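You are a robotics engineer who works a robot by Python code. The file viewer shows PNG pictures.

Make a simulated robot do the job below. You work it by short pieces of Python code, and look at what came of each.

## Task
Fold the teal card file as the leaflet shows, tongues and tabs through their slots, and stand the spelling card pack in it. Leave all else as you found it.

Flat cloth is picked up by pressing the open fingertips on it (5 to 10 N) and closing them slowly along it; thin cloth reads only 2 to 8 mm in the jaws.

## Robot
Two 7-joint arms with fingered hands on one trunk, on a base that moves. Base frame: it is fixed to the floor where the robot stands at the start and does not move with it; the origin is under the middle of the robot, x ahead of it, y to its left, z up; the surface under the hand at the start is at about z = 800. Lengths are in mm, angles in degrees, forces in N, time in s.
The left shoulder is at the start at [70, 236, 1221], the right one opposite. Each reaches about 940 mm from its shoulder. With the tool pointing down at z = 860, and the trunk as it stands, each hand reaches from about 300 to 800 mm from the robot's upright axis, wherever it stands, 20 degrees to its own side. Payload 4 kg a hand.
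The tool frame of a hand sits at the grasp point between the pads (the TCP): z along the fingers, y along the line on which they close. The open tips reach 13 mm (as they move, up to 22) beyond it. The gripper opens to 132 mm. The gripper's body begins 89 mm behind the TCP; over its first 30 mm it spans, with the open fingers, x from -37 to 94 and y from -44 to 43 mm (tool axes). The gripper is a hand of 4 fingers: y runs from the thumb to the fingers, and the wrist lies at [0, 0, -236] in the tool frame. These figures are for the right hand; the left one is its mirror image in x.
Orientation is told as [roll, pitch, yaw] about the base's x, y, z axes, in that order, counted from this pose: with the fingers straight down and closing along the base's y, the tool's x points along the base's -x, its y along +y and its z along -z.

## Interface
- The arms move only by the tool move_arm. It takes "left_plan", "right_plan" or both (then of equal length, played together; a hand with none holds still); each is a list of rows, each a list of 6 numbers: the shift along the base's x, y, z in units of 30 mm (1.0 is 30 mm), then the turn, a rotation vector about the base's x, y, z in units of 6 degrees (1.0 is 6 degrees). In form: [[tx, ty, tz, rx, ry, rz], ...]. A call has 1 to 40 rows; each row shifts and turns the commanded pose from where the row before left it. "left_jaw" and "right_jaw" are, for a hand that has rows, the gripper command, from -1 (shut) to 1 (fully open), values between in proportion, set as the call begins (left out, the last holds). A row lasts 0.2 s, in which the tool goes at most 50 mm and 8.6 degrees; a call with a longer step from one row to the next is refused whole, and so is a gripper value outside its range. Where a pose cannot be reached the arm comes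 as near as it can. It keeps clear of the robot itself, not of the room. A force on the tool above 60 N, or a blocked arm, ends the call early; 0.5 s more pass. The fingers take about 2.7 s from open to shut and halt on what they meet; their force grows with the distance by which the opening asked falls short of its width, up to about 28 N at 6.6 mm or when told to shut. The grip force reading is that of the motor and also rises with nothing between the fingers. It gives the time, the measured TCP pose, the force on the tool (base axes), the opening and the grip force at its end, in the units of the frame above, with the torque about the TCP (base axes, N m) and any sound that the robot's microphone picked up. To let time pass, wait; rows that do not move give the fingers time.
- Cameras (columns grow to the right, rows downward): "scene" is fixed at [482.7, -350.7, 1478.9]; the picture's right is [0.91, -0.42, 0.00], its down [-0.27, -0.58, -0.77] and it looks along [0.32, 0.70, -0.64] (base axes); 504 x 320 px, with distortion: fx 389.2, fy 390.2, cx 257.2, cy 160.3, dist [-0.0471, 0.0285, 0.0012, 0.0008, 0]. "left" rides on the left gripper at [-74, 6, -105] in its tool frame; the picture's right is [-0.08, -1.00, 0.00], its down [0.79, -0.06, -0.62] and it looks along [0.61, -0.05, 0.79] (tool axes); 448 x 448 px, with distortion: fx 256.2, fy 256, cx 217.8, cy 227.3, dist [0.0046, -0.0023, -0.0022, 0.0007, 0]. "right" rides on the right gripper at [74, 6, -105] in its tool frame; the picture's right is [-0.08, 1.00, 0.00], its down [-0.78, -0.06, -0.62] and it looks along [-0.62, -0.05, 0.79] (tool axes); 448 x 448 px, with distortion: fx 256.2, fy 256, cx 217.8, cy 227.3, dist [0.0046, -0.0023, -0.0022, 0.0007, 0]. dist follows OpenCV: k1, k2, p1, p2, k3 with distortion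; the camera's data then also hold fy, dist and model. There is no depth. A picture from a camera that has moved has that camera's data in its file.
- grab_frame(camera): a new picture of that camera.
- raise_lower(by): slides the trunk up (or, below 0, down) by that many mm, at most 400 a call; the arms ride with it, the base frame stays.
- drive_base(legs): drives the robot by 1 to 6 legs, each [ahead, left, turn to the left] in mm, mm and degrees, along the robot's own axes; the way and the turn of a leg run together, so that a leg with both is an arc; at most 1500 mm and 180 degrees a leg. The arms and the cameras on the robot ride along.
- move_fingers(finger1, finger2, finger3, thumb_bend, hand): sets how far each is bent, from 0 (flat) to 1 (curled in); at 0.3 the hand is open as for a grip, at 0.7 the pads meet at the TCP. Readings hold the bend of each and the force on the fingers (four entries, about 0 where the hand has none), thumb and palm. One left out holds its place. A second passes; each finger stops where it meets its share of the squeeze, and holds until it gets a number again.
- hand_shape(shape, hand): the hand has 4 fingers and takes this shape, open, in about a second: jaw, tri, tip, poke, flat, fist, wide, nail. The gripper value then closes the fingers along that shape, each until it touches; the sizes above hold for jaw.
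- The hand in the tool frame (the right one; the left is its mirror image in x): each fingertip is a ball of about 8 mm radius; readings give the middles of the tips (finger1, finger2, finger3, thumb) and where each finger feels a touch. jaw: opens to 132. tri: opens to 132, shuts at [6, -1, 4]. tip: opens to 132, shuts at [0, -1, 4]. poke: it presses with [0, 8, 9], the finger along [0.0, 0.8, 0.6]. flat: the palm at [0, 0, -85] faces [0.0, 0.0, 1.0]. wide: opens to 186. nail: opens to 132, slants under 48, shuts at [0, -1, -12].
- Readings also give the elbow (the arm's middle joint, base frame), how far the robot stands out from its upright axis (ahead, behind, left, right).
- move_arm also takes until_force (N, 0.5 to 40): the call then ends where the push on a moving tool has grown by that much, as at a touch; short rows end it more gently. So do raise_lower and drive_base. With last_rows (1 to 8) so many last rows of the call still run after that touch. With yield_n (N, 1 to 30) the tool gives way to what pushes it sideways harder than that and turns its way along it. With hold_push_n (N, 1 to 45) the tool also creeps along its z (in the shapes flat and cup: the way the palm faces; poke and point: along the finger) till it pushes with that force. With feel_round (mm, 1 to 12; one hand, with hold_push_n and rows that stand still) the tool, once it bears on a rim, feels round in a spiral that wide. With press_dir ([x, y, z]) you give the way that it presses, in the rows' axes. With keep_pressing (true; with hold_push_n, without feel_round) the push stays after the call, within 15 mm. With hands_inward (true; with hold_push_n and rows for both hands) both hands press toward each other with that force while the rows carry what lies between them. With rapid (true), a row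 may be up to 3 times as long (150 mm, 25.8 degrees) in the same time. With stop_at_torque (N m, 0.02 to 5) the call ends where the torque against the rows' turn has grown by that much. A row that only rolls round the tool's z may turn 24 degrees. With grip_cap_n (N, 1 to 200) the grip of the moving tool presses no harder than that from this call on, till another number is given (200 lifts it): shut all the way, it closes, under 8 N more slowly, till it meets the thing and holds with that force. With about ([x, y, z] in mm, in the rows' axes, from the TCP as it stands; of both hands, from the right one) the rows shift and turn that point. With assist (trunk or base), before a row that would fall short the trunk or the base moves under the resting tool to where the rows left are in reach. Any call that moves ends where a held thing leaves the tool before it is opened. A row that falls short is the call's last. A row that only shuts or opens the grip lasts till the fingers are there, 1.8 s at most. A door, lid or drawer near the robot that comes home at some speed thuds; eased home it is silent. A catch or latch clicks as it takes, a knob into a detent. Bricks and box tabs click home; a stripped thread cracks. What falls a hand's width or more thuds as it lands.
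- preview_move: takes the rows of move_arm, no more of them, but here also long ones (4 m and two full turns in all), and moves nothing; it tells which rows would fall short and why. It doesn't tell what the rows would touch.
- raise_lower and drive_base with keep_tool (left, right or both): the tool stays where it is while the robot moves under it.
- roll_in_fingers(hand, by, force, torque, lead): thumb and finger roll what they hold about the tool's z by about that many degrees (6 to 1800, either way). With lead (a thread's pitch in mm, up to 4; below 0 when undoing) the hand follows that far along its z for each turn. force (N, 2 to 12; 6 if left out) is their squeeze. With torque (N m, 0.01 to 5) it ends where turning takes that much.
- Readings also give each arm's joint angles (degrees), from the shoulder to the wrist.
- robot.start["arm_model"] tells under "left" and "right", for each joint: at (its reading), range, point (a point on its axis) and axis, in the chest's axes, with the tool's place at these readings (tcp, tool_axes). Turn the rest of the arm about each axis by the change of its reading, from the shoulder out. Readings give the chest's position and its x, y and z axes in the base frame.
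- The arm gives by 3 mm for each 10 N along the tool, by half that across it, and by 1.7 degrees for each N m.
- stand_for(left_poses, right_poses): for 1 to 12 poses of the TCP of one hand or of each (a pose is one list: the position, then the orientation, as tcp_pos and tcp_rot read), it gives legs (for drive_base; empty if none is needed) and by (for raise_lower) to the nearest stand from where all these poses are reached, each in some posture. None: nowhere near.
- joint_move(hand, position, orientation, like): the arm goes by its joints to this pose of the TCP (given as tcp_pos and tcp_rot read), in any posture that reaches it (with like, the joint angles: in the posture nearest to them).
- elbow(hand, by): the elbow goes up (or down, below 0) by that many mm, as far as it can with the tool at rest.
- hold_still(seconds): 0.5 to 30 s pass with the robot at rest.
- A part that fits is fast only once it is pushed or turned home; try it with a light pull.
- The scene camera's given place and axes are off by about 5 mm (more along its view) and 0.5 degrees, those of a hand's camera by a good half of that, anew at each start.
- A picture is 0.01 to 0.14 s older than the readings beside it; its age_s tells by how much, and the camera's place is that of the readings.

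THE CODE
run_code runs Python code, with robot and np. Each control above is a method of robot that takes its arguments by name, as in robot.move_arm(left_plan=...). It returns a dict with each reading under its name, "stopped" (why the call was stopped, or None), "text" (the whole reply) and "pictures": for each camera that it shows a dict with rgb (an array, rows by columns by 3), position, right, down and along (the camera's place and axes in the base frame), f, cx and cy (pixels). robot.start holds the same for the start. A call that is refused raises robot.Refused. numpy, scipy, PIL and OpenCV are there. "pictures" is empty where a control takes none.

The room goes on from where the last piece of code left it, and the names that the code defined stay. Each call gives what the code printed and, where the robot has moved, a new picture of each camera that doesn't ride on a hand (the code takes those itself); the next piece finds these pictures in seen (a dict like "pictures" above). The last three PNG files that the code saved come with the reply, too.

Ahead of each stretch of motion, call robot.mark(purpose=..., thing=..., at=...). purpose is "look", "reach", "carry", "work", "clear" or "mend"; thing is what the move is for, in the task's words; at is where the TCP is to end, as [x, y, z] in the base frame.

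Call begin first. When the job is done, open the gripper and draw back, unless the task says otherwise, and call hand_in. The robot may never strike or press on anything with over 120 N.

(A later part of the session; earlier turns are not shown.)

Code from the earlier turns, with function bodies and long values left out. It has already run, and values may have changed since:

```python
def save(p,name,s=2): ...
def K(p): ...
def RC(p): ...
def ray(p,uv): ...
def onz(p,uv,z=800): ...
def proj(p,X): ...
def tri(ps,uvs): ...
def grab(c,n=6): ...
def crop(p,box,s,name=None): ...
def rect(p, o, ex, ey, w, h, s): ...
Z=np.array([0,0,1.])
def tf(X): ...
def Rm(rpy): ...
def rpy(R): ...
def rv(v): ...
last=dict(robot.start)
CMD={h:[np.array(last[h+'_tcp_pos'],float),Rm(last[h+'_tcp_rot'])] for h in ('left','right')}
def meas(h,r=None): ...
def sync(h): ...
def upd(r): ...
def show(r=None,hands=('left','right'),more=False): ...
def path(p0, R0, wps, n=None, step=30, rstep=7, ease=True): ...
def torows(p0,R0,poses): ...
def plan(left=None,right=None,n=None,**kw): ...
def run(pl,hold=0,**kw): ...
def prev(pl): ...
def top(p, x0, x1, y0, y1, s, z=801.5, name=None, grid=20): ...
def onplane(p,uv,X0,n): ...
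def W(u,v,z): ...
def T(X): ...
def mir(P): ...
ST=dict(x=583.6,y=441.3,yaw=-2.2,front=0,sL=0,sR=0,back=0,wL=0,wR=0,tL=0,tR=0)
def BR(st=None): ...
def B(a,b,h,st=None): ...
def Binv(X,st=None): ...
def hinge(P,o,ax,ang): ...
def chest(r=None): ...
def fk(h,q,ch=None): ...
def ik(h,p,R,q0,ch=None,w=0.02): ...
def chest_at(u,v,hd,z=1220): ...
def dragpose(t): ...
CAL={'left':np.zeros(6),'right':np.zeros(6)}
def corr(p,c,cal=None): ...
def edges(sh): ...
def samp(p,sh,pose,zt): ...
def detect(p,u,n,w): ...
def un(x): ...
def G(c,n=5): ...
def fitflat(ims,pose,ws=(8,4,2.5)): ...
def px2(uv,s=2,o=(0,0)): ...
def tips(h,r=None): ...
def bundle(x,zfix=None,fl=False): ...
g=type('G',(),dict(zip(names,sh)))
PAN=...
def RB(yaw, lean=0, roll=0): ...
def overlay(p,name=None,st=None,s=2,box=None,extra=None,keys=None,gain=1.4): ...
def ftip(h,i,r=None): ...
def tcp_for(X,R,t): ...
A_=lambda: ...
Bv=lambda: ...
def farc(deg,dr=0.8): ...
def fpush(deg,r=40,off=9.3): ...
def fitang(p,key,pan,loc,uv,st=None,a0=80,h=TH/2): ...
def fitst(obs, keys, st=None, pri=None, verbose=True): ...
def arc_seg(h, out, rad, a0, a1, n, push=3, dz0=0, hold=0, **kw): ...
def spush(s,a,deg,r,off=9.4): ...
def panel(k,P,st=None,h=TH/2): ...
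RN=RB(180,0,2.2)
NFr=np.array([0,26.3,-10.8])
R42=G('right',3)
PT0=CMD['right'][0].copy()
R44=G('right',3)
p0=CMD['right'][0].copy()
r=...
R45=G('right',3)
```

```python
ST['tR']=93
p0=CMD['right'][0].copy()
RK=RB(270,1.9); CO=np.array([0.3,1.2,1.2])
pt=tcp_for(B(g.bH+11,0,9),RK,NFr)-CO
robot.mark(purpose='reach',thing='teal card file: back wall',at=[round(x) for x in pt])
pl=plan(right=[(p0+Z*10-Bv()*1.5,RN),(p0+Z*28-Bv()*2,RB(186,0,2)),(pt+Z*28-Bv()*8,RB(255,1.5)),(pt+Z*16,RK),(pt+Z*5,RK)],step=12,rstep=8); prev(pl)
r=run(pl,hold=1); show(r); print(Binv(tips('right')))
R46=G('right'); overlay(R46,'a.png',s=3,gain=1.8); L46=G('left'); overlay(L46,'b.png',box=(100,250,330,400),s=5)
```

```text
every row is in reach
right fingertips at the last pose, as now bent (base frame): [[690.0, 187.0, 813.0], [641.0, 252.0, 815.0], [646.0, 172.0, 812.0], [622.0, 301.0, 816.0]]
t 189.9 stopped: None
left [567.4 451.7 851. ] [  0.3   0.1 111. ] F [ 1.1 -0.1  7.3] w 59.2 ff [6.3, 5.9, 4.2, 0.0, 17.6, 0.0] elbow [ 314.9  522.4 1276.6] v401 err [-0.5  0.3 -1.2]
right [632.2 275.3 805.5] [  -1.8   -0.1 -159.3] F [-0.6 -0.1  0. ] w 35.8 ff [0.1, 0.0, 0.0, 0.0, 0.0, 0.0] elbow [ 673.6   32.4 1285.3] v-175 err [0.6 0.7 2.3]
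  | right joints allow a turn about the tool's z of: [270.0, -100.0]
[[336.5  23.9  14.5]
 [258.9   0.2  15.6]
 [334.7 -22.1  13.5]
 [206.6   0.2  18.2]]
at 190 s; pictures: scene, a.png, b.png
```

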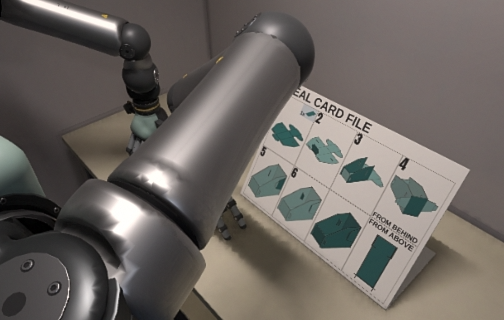

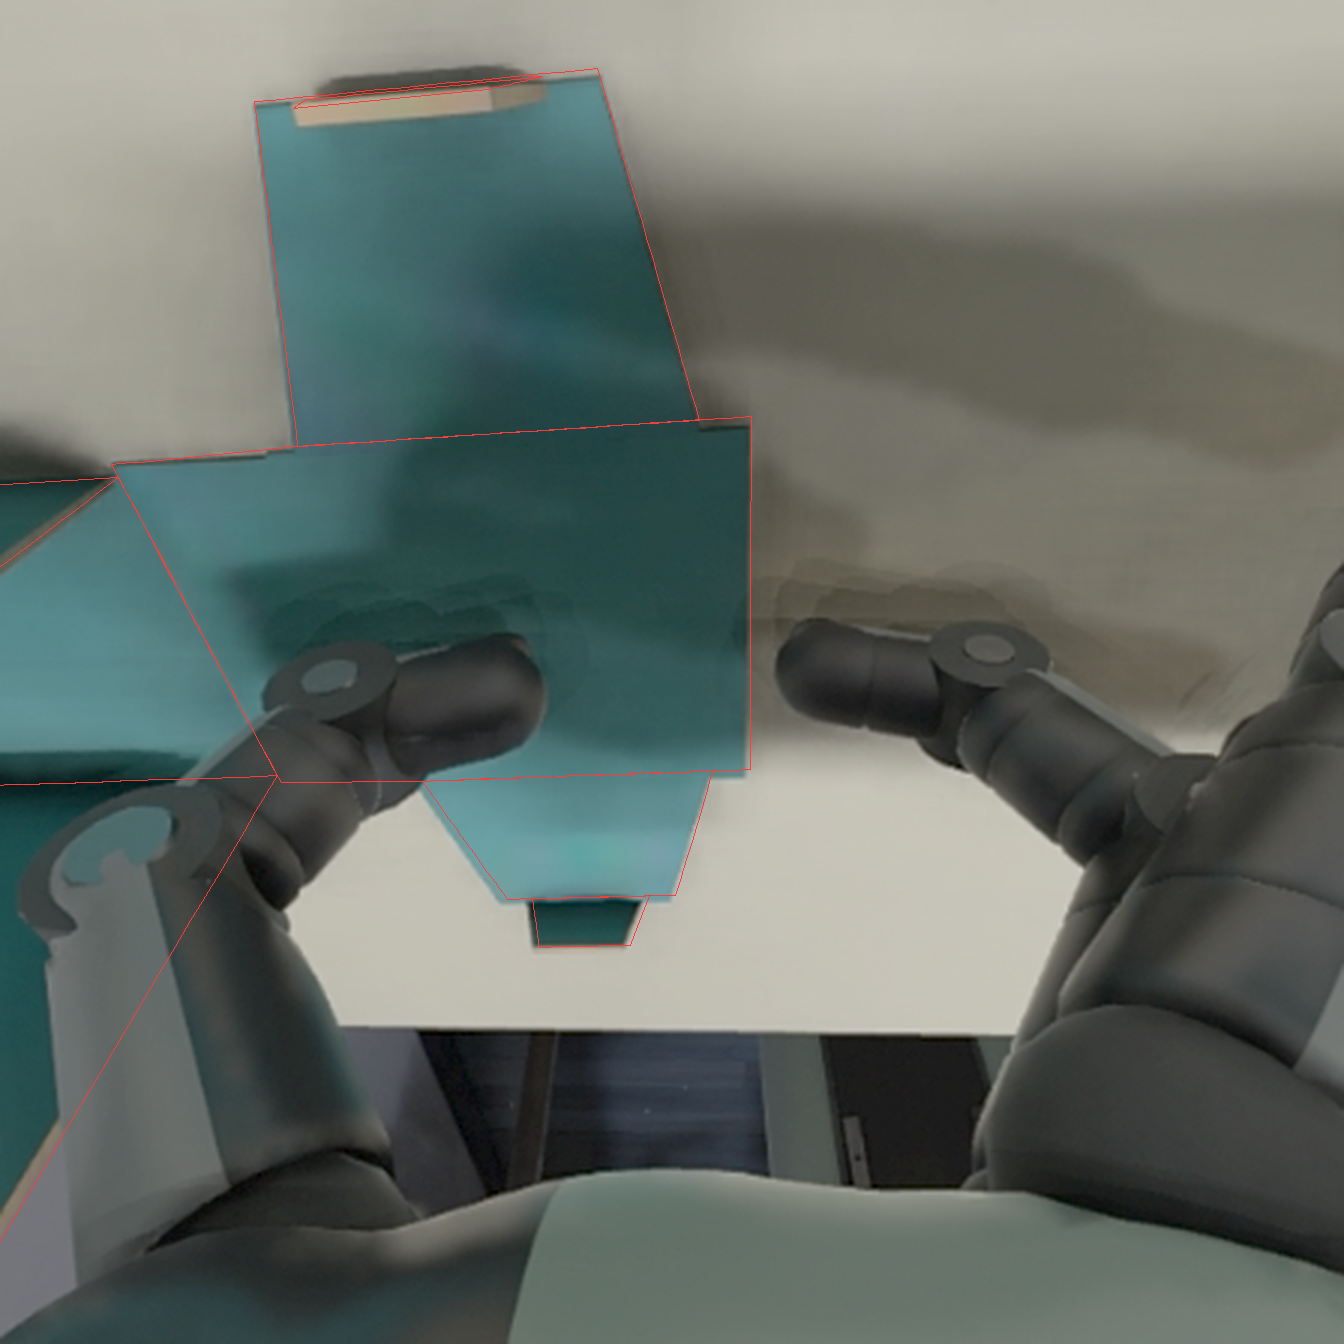

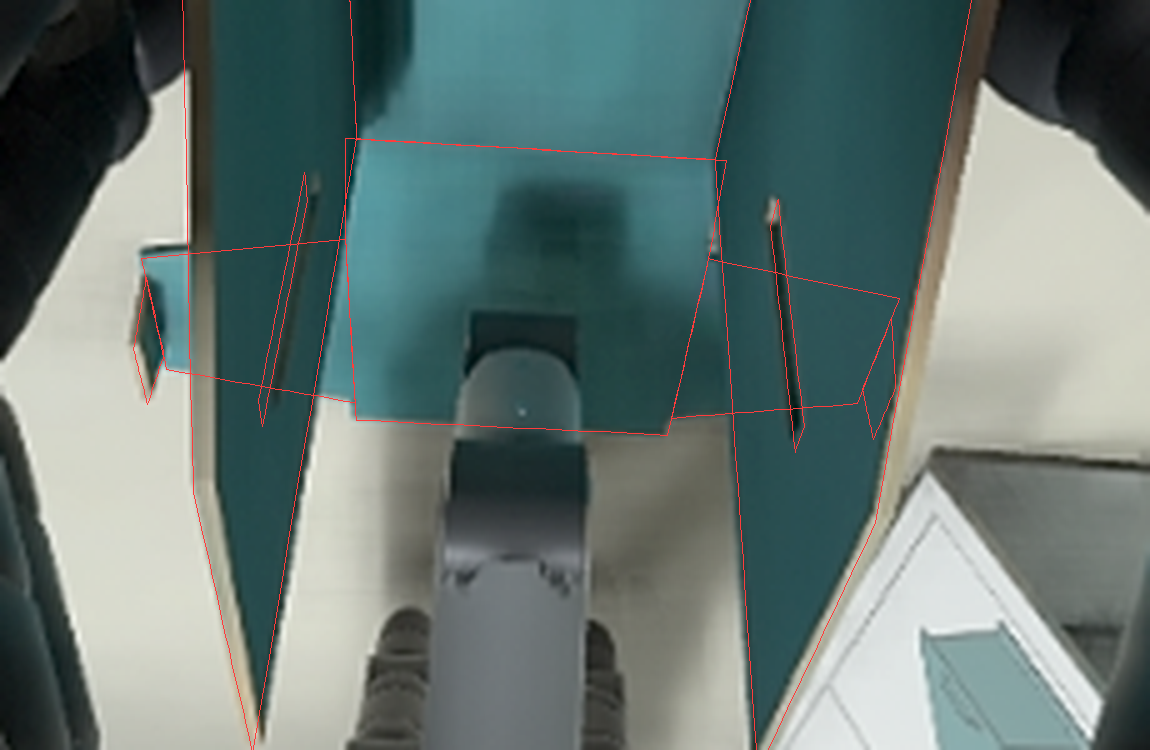

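```python
p0=CMD['right'][0].copy()
r=run({'right':[(p0-A_()*i+Z*z,RK) for i,z in ((.5,-3),(1.2,-6),(2,-7.5))]},hold=1); show(r,['right'])
if sum(last['right_finger forces'])<1.5: r=run({'right':[(CMD['right'][0]-Z*1.2,RK)]}); show(r,['right'])
robot.mark(purpose='work',thing='teal card file: fold the back wall up',at=[round(x) for x in p0-A_()*50+Z*72])
p0=CMD['right'][0].copy()
r=run({'right':[(p0-A_()*i,RK) for i in (1.8,3.6,5,6)]},hold=1); show(r); print(Binv(tips('right'))[1])
R47=G('right',3); overlay(R47,'a.png',box=(180,160,320,270),s=8,gain=1.8)
```

```text
t 191.1 stopped: None
right [630.2 277.1 798.5] [  -1.7    0.  -159.3] F [ 0.1 -1.4  2.8] w 35.7 ff [0.2, 1.0, 0.1, 0.0, 1.2, 0.0] elbow [ 679.4   32.2 1270.9] v-177 err [-0.7  0.7  2.8]
  | right joints allow a turn about the tool's z of: [270.0, -100.0]
t 192.2 stopped: None
left [567.4 451.5 850.8] [  0.3   0.  111. ] F [0.3 1.6 8.8] w 59.2 ff [6.3, 6.1, 4.3, 0.1, 17.3, 0.0] elbow [ 314.9  523.6 1277.1] v402 err [-0.5  0.1 -1.4]
right [628.6 281.5 798.7] [  -1.7    0.  -159.4] F [ 1.1 -1.5  5. ] w 37.0 ff [0.1, 1.2, 0.8, 0.1, 2.3, 0.0] elbow [ 678.3   33.8 1268.1] v-175 err [-0.2 -0.6  3. ]
  | right joints allow a turn about the tool's z of: [270.0, -100.0]
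[253.1  -1.    9.8]
at 192 s; pictures: scene, a.png
```

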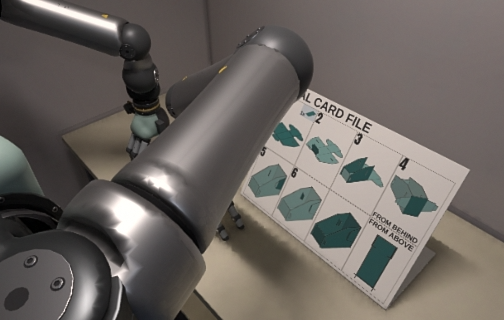

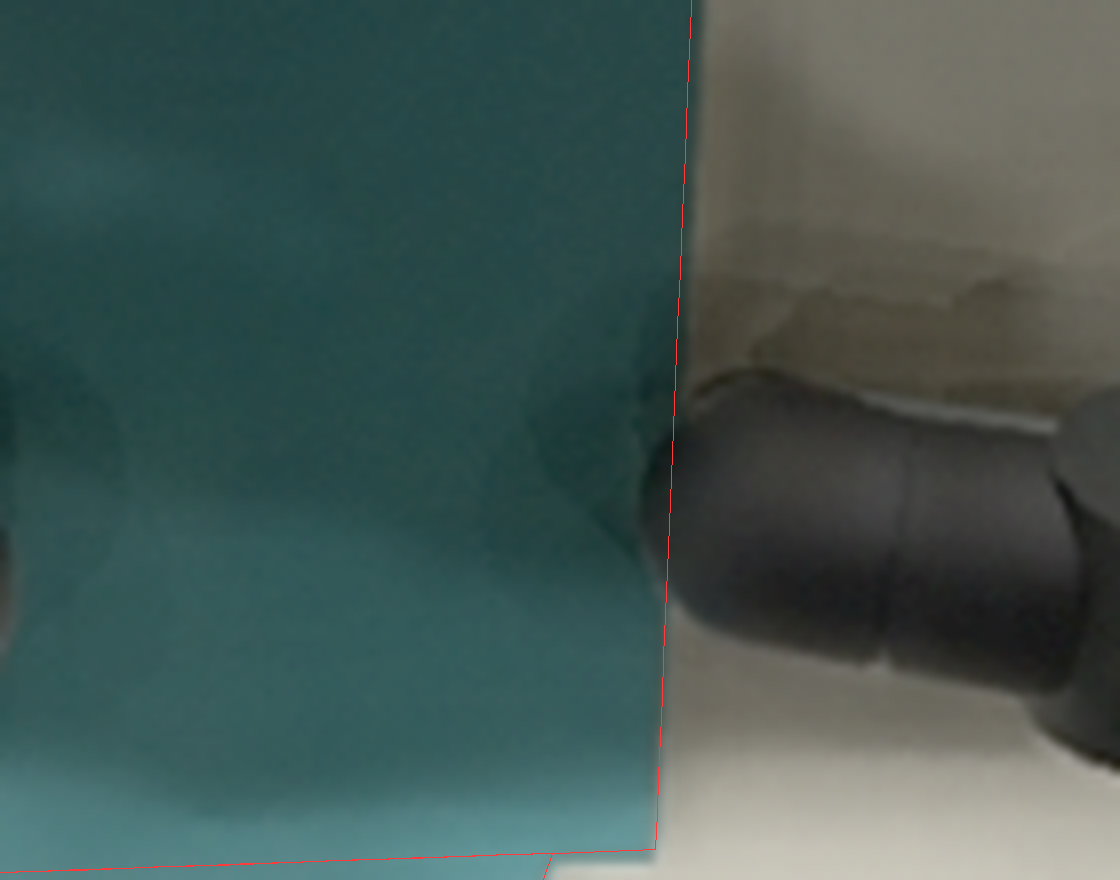

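```python
p0=CMD['right'][0].copy()
r=run({'right':[(p0-A_()*i,RK) for i in (1.0,2.0)]}); show(r,['right'])
r=arc_seg('right',A_(),96.5,0,20,7,push=3.5,dz0=1.5); show(r,['right']); print(Binv(tips('right'))[1])
if last['right_finger forces'][1]>1.2:
    r=arc_seg('right',A_(),96.5,20,42,6,push=3.5); show(r); print(Binv(tips('right'))[1])
if last['right_finger forces'][1]>1.2:
    r=arc_seg('right',A_(),96.5,42,60,5,push=3.5); show(r); print(Binv(tips('right'))[1])
R48=G('right'); overlay(R48,'a.png',st=dict(ST,back=60)); L48=G('left'); overlay(L48,'b.png',st=dict(ST,back=60))
```

```text
t 193.1 stopped: None
right [629.5 282.5 798. ] [  -1.4    0.1 -159.4] F [ 0.2 -6.   8.5] w 37.4 ff [0.1, 5.3, 0.9, 0.1, 3.8, 0.1] elbow [ 676.2   37.6 1266.2] v-171 err [ 1.4 -1.4  2.3]
  | right joints allow a turn about the tool's z of: [270.0, -100.0]
t 195.0 stopped: None
right [628.4 289.1 829.8] [  -1.5    0.  -159.5] F [ 1.2 -3.7  1.8] w 37.1 ff [0.1, 4.4, 0.0, 0.0, 0.1, 0.0] elbow [ 674.9   33.6 1287.5] v-174 err [0. 0. 0.]
  | right joints allow a turn about the tool's z of: [260.0, -110.0]
[245.9   1.4  41. ]
t 196.7 stopped: None
left [567.1 452.5 850.7] [  0.2  -0.1 110.9] F [-0.4  2.7  9.2] w 59.2 ff [6.5, 6.2, 4.1, 0.1, 17.3, 0.0] elbow [ 314.5  523.4 1277.8] v402 err [-0.8  1.1 -1.5]
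right [622.2 305.2 862.2] [  -1.5    0.  -159.5] F [ 0.7 -3.2  2.3] w 34.8 ff [0.0, 3.9, 0.1, 0.2, 0.1, 0.0] elbow [ 663.8   41.2 1305.3] v-164 err [0. 0. 0.]
  | right joints allow a turn about the tool's z of: [260.0, -110.0]
[226.4   1.4  72.7]
t 198.0 stopped: None
left [567.4 452.7 852.1] [  0.2  -0.1 110.9] F [-0.2  0.5  9.6] w 59.2 ff [6.4, 6.2, 4.2, 0.1, 17.1, 0.0] elbow [ 316.   523.6 1278.2] v402 err [-0.5  1.3 -0.1]
right [613.1 328.9 881.2] [  -1.6    0.  -159.3] F [ 0.5 -1.7  1.2] w 35.2 ff [0.0, 1.5, 0.0, 0.0, 0.0, 0.0] elbow [ 648.7   53.7 1315.6] v-147 err [0. 0. 0.]
  | right joints allow a turn about the tool's z of: [260.0, -110.0]
[201.1   1.3  91.7]
at 198 s; pictures: scene, a.png, b.png
```

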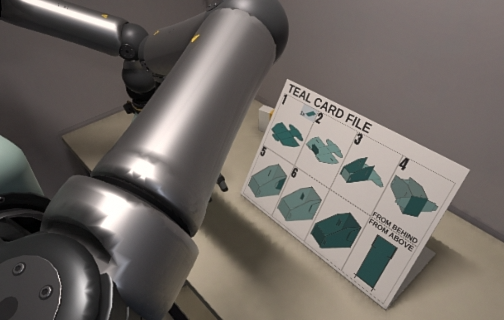

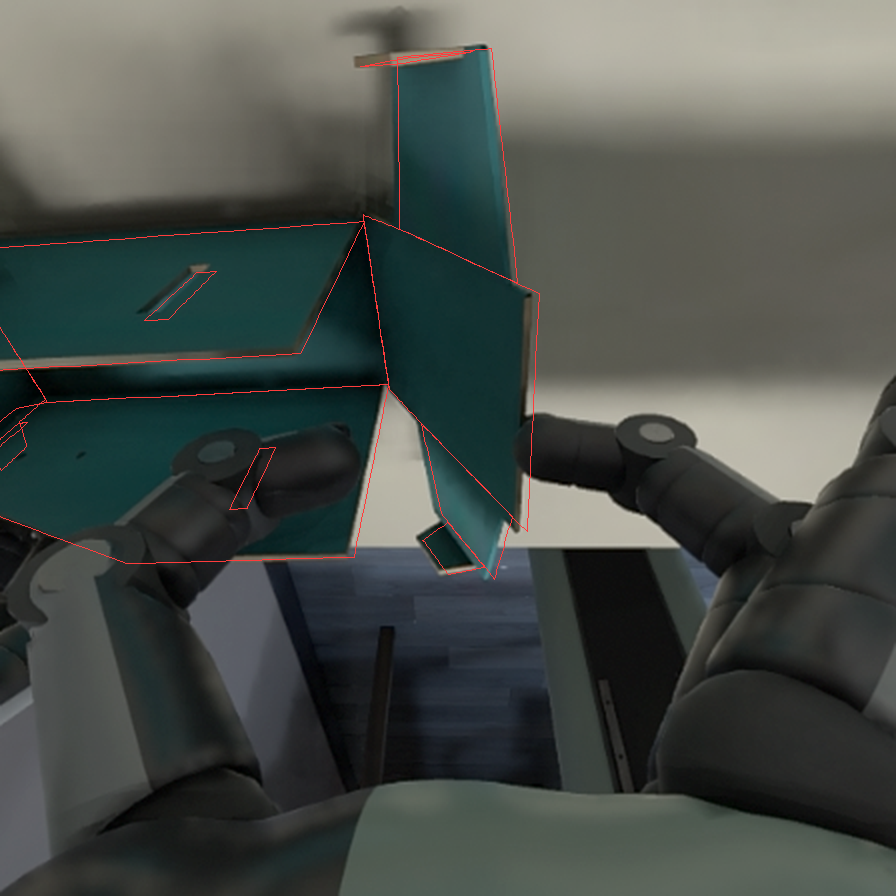

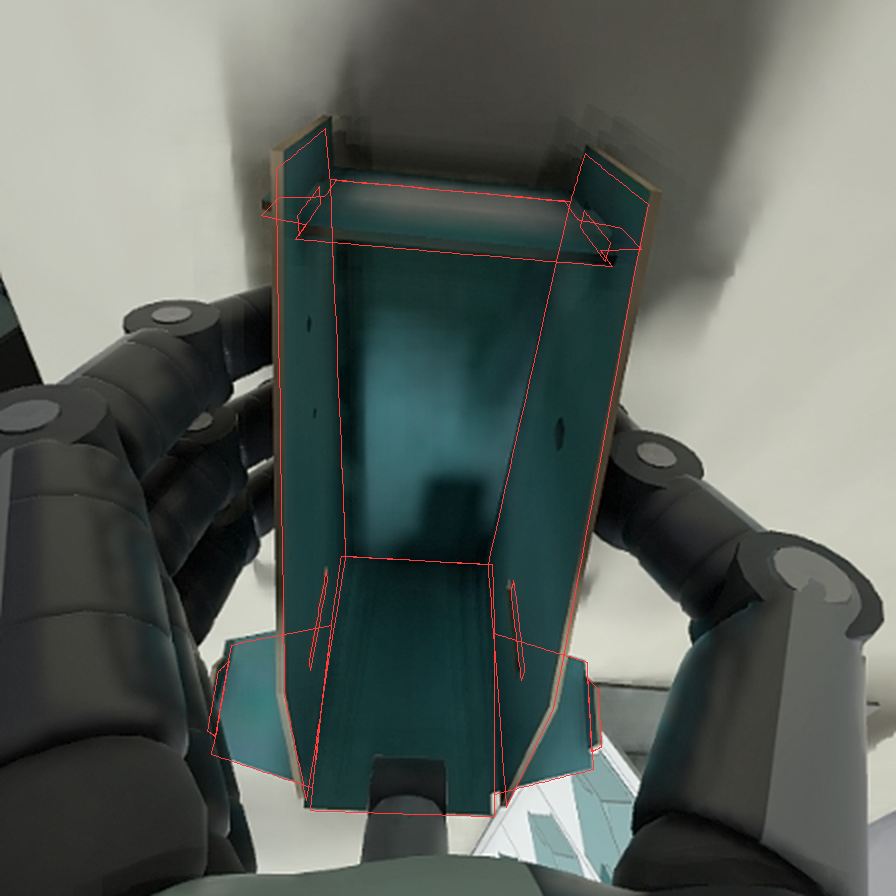

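```python
p0=CMD['right'][0].copy()
def e(d): t=np.radians(d); return A_()*np.cos(t)+Z*np.sin(t)
RG=RB(180,45); TG=np.array([0,0,5.3])
robot.mark(purpose='reach',thing='teal card file: wings',at=[round(x) for x in tcp_for(B(246,0,27),RG,TG)])
ps=[(p0+96.5*(e(d)-e(61))+e(d)*k,RK) for d,k in ((58,.5),(52,1),(45,2),(39,5),(36,11))]
r=run({'right':ps})
pl=plan(right=[(B(230,0,74),RB(240,8)),(B(244,0,74),RB(195,28)),(B(253,0,52),RG),(tcp_for(B(246,0,28),RG,TG),RG)],step=12,rstep=7.5); prev(pl)
r=run(pl,hold=1,right_jaw=2*100/132-1,grip_cap_n=8); show(r,more=True); print(Binv(tips('right')))
R49=G('right'); overlay(R49,'a.png',st=dict(ST,back=26.7)); L49=G('left'); overlay(L49,'b.png',st=dict(ST,back=26.7))
```

```text
every row is in reach
right fingertips at the last pose, as now bent (base frame): [[550.0, 199.0, 825.0], [616.0, 243.0, 840.0], [538.0, 231.0, 857.0], [667.0, 261.0, 841.0]]
t 204.1 stopped: None
left [568.1 451.  851.2] [  0.3   0.  110.8] F [0.4 1.3 9.1] w 59.2 ff [6.5, 6.3, 4.4, 0.1, 16.9, 0.1] elbow [ 315.6  523.9 1278.5] v402 err [ 0.2 -0.4 -1. ]
   tips [[-23.3, 38.0, 5.3], [0.2, 38.1, 5.1], [23.2, 39.4, 6.0], [-0.2, -37.7, 3.2]] bend [0.52, 0.52, 0.51, 0.51] q [101.6, 35.3, -120.1, 96.6, -65.9, 6.9, -41.1]
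right [636.5 257.9 832.6] [ -0.3 -44.8 110.5] F [-0.9  0.5  0.5] w 99.8 ff [0.0, 0.0, 0.1, 0.0, 0.1, 0.0] elbow [ 744.3 -212.4 1155.5] v-430 err [-1.5 -1.5  0.6]
   tips [[23.3, 103.4, -12.6], [-0.3, 57.9, 5.9], [-23.8, 103.3, -11.6], [0.0, -58.9, 4.2]] bend [0.0, 0.4, 0.01, 0.4] q [76.0, 40.6, -105.0, 107.7, -26.3, -3.7, -21.5]
  | right joints allow a turn about the tool's z of: [210.0, -170.0]
[[ 275.8 -105.4   24.4]
 [ 246.1  -59.8   28.1]
 [ 241.6 -105.3   56.9]
 [ 247.9   57.    29.5]]
at 204 s; pictures: scene, a.png, b.png
```

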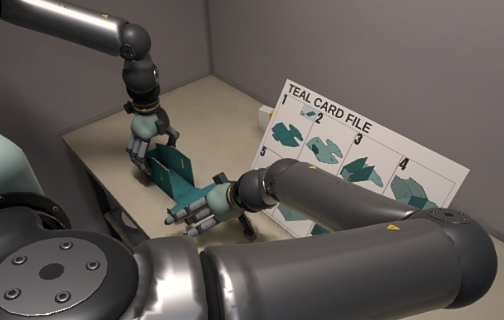

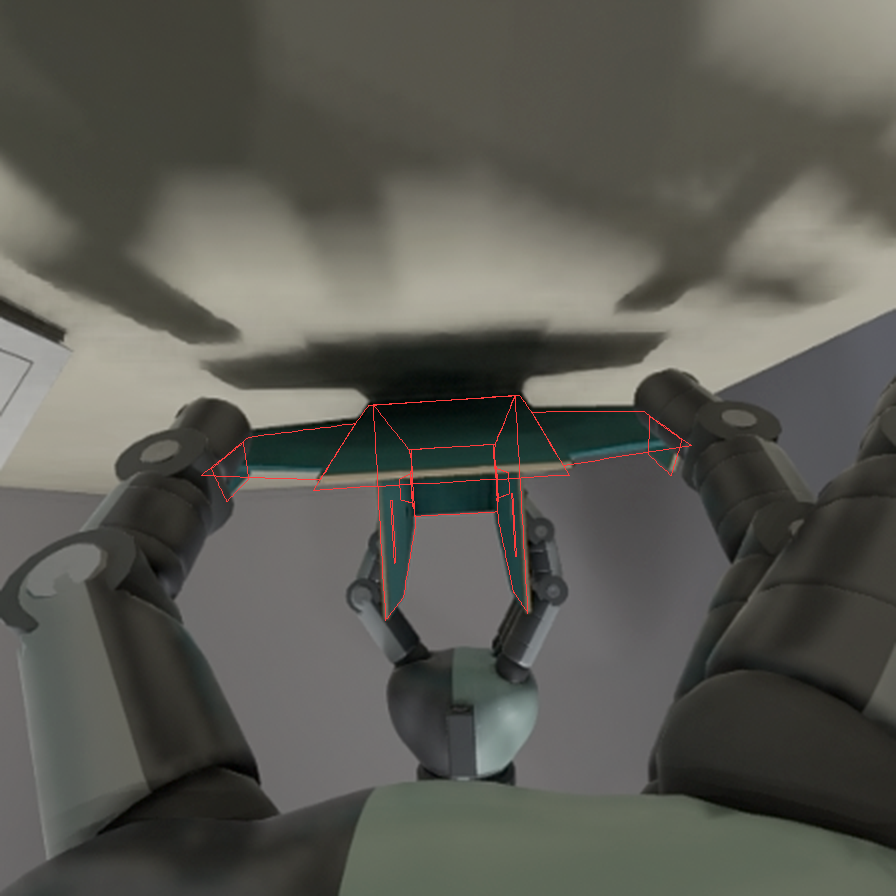

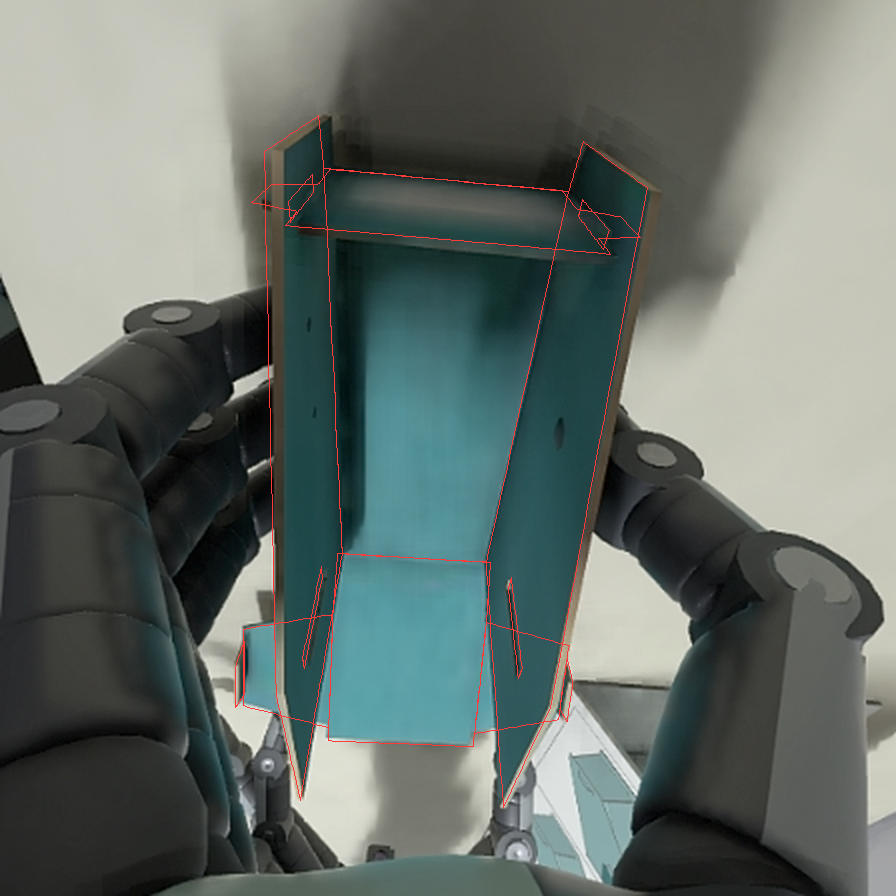

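```python
import inspect
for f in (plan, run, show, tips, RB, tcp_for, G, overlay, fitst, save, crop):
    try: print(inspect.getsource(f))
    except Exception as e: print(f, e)
print(ST); print(g)
ps=G('scene'); pl_=G('left'); pr=G('right')
```

```text
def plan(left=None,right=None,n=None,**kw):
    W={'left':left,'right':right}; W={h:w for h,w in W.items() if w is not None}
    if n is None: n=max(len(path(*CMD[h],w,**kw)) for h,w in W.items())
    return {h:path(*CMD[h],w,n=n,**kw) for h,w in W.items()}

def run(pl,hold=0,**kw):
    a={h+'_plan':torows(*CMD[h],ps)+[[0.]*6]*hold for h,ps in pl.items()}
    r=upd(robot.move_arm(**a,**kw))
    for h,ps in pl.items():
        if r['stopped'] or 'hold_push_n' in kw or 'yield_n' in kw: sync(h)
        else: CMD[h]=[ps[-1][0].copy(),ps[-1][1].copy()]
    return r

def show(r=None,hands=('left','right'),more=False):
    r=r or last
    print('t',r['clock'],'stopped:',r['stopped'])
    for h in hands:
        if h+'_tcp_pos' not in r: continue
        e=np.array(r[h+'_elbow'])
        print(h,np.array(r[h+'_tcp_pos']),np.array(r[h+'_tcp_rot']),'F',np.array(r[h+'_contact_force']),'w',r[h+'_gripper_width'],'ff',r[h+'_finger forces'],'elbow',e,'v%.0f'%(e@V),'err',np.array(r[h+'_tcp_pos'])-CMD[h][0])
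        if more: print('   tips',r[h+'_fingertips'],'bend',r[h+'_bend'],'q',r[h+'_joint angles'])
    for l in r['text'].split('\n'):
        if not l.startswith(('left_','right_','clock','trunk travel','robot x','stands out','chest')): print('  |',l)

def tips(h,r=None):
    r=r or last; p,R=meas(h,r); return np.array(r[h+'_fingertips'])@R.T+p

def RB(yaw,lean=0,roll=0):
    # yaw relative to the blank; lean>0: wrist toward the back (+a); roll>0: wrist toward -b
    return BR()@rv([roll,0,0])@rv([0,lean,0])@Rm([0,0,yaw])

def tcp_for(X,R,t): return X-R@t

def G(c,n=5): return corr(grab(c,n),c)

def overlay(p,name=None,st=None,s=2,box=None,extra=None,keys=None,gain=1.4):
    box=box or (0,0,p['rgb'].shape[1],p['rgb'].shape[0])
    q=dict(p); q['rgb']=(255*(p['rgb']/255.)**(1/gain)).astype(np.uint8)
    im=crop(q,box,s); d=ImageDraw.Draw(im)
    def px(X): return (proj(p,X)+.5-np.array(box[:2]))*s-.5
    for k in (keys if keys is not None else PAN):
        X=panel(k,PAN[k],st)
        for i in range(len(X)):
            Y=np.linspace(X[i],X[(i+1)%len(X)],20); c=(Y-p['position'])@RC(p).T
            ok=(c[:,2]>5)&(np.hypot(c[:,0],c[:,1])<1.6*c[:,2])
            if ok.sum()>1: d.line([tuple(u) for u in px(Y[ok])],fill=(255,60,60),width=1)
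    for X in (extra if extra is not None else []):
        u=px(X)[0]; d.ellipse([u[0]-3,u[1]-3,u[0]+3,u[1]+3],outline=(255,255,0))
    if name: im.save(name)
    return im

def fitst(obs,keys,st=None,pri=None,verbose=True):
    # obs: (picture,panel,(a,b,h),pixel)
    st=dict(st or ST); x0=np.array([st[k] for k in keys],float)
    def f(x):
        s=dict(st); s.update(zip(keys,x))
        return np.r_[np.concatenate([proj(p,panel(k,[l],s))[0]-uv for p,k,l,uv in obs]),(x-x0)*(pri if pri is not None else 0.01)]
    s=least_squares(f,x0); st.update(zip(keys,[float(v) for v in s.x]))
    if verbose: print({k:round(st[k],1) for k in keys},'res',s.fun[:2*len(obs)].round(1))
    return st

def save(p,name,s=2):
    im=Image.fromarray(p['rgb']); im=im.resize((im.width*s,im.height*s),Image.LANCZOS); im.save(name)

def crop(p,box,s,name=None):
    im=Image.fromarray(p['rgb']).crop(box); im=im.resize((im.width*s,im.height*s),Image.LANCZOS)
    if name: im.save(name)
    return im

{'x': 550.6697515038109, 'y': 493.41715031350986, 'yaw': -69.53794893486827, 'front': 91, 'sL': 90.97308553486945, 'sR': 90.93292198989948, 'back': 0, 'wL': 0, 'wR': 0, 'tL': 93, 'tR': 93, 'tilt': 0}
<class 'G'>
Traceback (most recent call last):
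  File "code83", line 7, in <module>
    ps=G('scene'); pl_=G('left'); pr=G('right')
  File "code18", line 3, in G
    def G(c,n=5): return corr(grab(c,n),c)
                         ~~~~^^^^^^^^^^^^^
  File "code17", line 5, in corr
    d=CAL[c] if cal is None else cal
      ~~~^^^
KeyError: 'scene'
at 204 s; pictures: none, as the robot has not moved
```

```python
print(CAL.keys()); print(g)
ps=grab('scene',5); pl_=G('left'); pr=G('right')
ST['back']=25
overlay(pl_,'l.png',s=2); overlay(pr,'r.png',s=2); 
save(ps,'s.png',3)
print(PAN)
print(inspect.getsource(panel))
show(more=True)
```

```text
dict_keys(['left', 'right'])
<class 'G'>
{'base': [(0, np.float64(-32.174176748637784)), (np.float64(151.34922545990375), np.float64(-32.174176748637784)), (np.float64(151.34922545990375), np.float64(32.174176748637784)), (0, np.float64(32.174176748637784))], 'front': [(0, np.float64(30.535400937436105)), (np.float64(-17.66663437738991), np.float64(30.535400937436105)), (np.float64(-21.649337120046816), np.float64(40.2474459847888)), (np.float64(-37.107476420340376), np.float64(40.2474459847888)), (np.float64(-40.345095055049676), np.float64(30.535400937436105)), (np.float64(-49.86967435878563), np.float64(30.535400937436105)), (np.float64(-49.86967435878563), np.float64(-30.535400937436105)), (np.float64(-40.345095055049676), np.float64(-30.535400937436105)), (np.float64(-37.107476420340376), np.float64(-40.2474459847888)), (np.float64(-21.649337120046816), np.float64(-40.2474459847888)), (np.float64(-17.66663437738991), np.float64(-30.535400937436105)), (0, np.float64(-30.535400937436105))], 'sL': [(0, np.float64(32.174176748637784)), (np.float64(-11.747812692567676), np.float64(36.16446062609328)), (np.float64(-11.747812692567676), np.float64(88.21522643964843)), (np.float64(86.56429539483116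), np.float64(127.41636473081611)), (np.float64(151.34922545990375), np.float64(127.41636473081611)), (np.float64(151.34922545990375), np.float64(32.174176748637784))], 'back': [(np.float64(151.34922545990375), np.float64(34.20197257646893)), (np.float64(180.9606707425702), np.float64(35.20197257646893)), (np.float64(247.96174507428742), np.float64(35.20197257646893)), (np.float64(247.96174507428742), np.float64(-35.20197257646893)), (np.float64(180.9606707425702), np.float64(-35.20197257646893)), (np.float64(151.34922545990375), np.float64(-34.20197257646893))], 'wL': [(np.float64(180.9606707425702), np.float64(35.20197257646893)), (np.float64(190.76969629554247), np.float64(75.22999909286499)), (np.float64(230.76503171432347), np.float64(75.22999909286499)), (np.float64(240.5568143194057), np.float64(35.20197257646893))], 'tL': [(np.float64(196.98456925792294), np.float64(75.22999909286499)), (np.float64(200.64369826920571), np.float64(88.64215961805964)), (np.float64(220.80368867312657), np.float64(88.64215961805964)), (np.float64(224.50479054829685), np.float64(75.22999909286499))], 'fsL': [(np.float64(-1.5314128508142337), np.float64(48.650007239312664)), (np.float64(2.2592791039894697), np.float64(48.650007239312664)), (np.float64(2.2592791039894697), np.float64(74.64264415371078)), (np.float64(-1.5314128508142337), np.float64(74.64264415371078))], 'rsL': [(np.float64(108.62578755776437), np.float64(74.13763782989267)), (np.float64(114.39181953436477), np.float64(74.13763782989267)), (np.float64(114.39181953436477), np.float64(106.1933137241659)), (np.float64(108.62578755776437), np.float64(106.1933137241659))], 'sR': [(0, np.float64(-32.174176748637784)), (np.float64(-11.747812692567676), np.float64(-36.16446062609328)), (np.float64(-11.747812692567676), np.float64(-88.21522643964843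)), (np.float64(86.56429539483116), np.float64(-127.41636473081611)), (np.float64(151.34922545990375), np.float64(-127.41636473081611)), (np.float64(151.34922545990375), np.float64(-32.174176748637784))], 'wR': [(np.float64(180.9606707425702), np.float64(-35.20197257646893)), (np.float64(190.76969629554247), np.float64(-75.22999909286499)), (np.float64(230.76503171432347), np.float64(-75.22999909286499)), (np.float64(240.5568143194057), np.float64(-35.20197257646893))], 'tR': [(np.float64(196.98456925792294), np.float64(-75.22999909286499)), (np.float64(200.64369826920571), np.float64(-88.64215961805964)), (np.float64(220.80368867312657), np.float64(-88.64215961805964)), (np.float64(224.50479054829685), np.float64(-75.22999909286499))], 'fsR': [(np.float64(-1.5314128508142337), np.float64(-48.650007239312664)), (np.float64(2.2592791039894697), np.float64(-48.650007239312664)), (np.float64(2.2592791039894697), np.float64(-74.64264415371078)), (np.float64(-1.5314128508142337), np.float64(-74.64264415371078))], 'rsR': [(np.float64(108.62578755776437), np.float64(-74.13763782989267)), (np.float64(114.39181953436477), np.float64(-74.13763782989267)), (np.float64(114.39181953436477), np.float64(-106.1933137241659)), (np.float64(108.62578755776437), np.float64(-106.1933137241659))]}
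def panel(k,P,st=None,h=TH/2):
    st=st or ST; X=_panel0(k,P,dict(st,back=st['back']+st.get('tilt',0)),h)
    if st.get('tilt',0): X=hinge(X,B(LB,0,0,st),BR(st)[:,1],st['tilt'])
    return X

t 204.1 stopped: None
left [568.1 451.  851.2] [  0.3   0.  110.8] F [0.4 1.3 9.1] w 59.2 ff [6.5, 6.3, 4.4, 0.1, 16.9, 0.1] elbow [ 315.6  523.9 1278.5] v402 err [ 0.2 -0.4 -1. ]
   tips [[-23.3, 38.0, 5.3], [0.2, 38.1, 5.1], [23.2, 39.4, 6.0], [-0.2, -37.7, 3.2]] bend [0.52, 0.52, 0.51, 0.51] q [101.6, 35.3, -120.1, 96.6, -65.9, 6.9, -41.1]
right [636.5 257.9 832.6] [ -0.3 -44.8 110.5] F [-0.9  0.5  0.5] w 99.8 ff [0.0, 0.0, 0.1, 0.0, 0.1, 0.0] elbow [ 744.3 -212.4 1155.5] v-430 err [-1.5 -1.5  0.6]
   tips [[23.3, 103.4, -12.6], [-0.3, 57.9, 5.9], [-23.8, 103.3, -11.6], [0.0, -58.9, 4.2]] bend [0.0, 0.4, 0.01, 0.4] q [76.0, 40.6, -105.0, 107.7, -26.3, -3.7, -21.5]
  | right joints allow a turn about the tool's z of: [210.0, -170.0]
at 204 s; pictures: l.png, r.png, s.png
```

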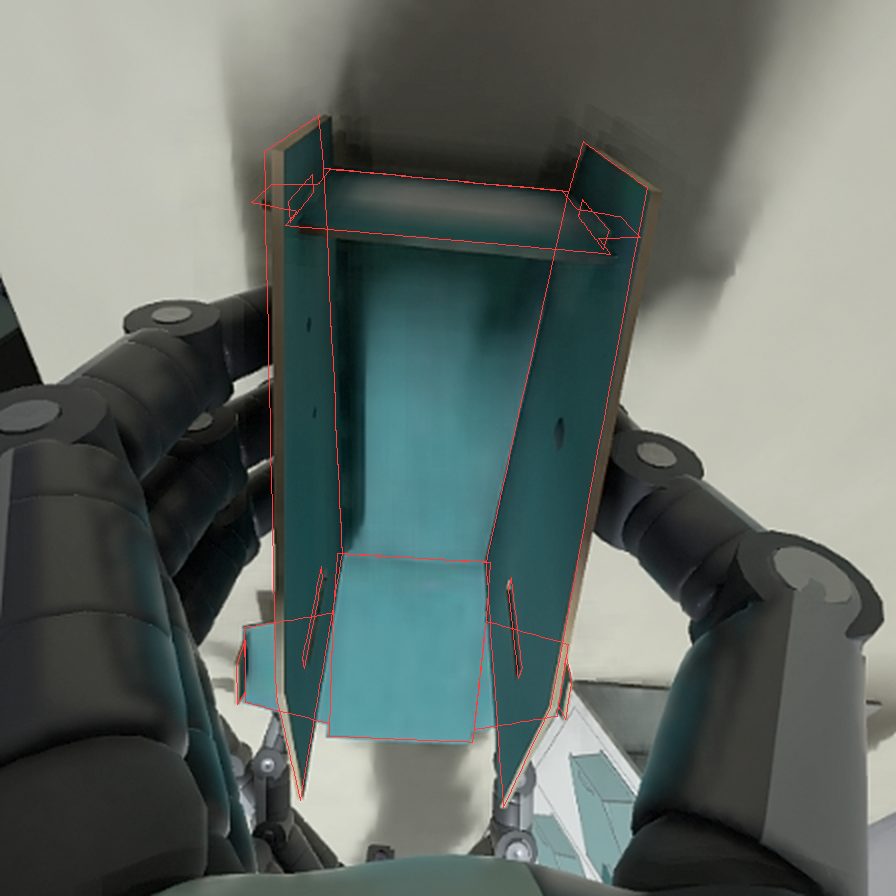

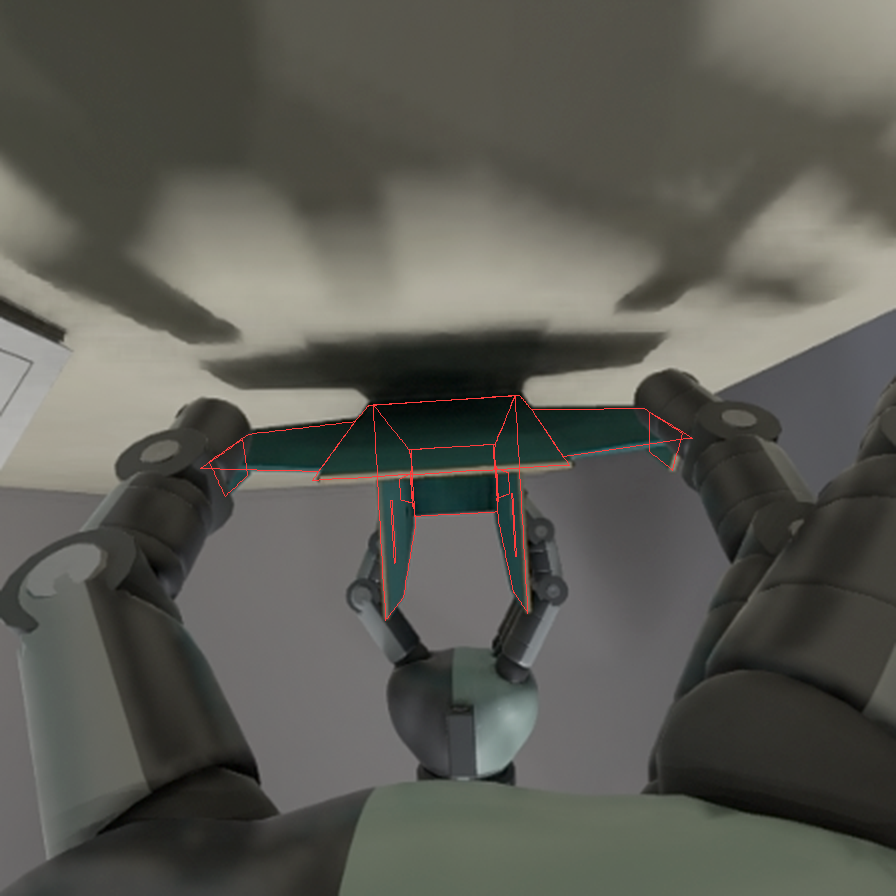

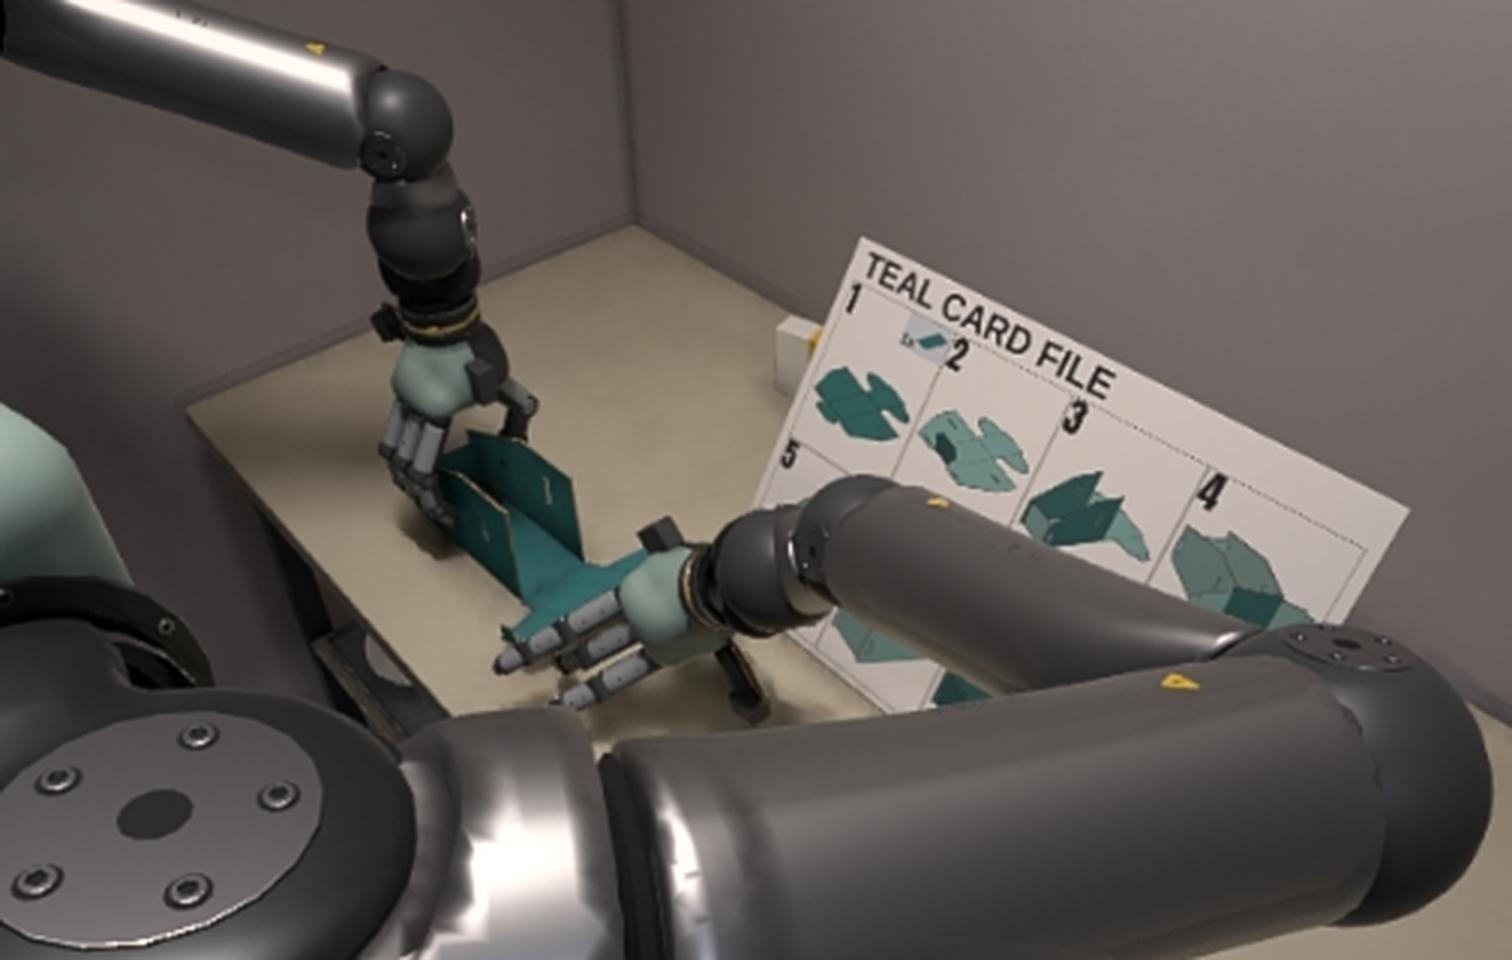

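```python
wp=[(228,25),(205,38),(185,52),(170,57),(163,59)]
WPS=[(tcp_for(B(a,1.3,z),RG,TG),RG) for a,z in wp]
pl=plan(right=WPS,step=7)
print(len(pl['right'])); prev(pl)
robot.mark(purpose='work',thing='back of the teal card file',at=WPS[-1][0].tolist())
r=run(pl,hold=2); show(r,more=True)
print([Binv(t).round(1) for t in tips('right')])
pl_=G('left'); pr=G('right')
ST['back']=88; ST['wL']=ST['wR']=10
overlay(pl_,'l.png',s=2); overlay(pr,'r.png',s=2)
```

```text
16
every row is in reach
right fingertips at the last pose, as now bent (base frame): [[522.0, 277.0, 856.0], [554.0, 321.0, 859.0], [510.0, 309.0, 888.0], [664.0, 360.0, 861.0]]
t 207.8 stopped: None
left [568.  450.8 851.1] [  0.3   0.  110.8] F [-0.3  0.6  7.5] w 58.9 ff [6.4, 6.2, 4.3, 0.1, 17.0, 0.1] elbow [ 314.2  521.4 1277.1] v400 err [ 0.1 -0.6 -1.1]
   tips [[-23.3, 38.0, 5.3], [0.2, 38.1, 5.1], [23.2, 39.4, 6.0], [-0.2, -37.7, 3.2]] bend [0.52, 0.52, 0.51, 0.51] q [101.9, 35.4, -120.0, 96.8, -66.2, 7.1, -40.9]
right [609.8 336.9 863. ] [ -0.3 -44.7 110.4] F [ 0.3 -0.1  0.3] w 101.4 ff [0.0, 0.2, 0.0, 0.1, 0.3, 0.0] elbow [ 746.6 -132.9 1166.8] v-355 err [-0.4 -0.7 -0. ]
   tips [[23.3, 103.4, -12.6], [-0.3, 57.9, 5.9], [-23.8, 103.3, -11.6], [0.0, -59.1, 4.0]] bend [0.0, 0.4, 0.01, 0.39] q [79.3, 28.5, -102.0, 102.5, -30.3, -5.9, -12.9]
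  | right joints allow a turn about the tool's z of: [210.0, -180.0]
[array([ 192.2, -102.8,   54.9]), array([162.7, -57.2,  58.5]), array([ 158.1, -102.7,   87.3]), array([164.8,  59.8,  60.1])]
at 208 s; pictures: scene, l.png, r.png
```

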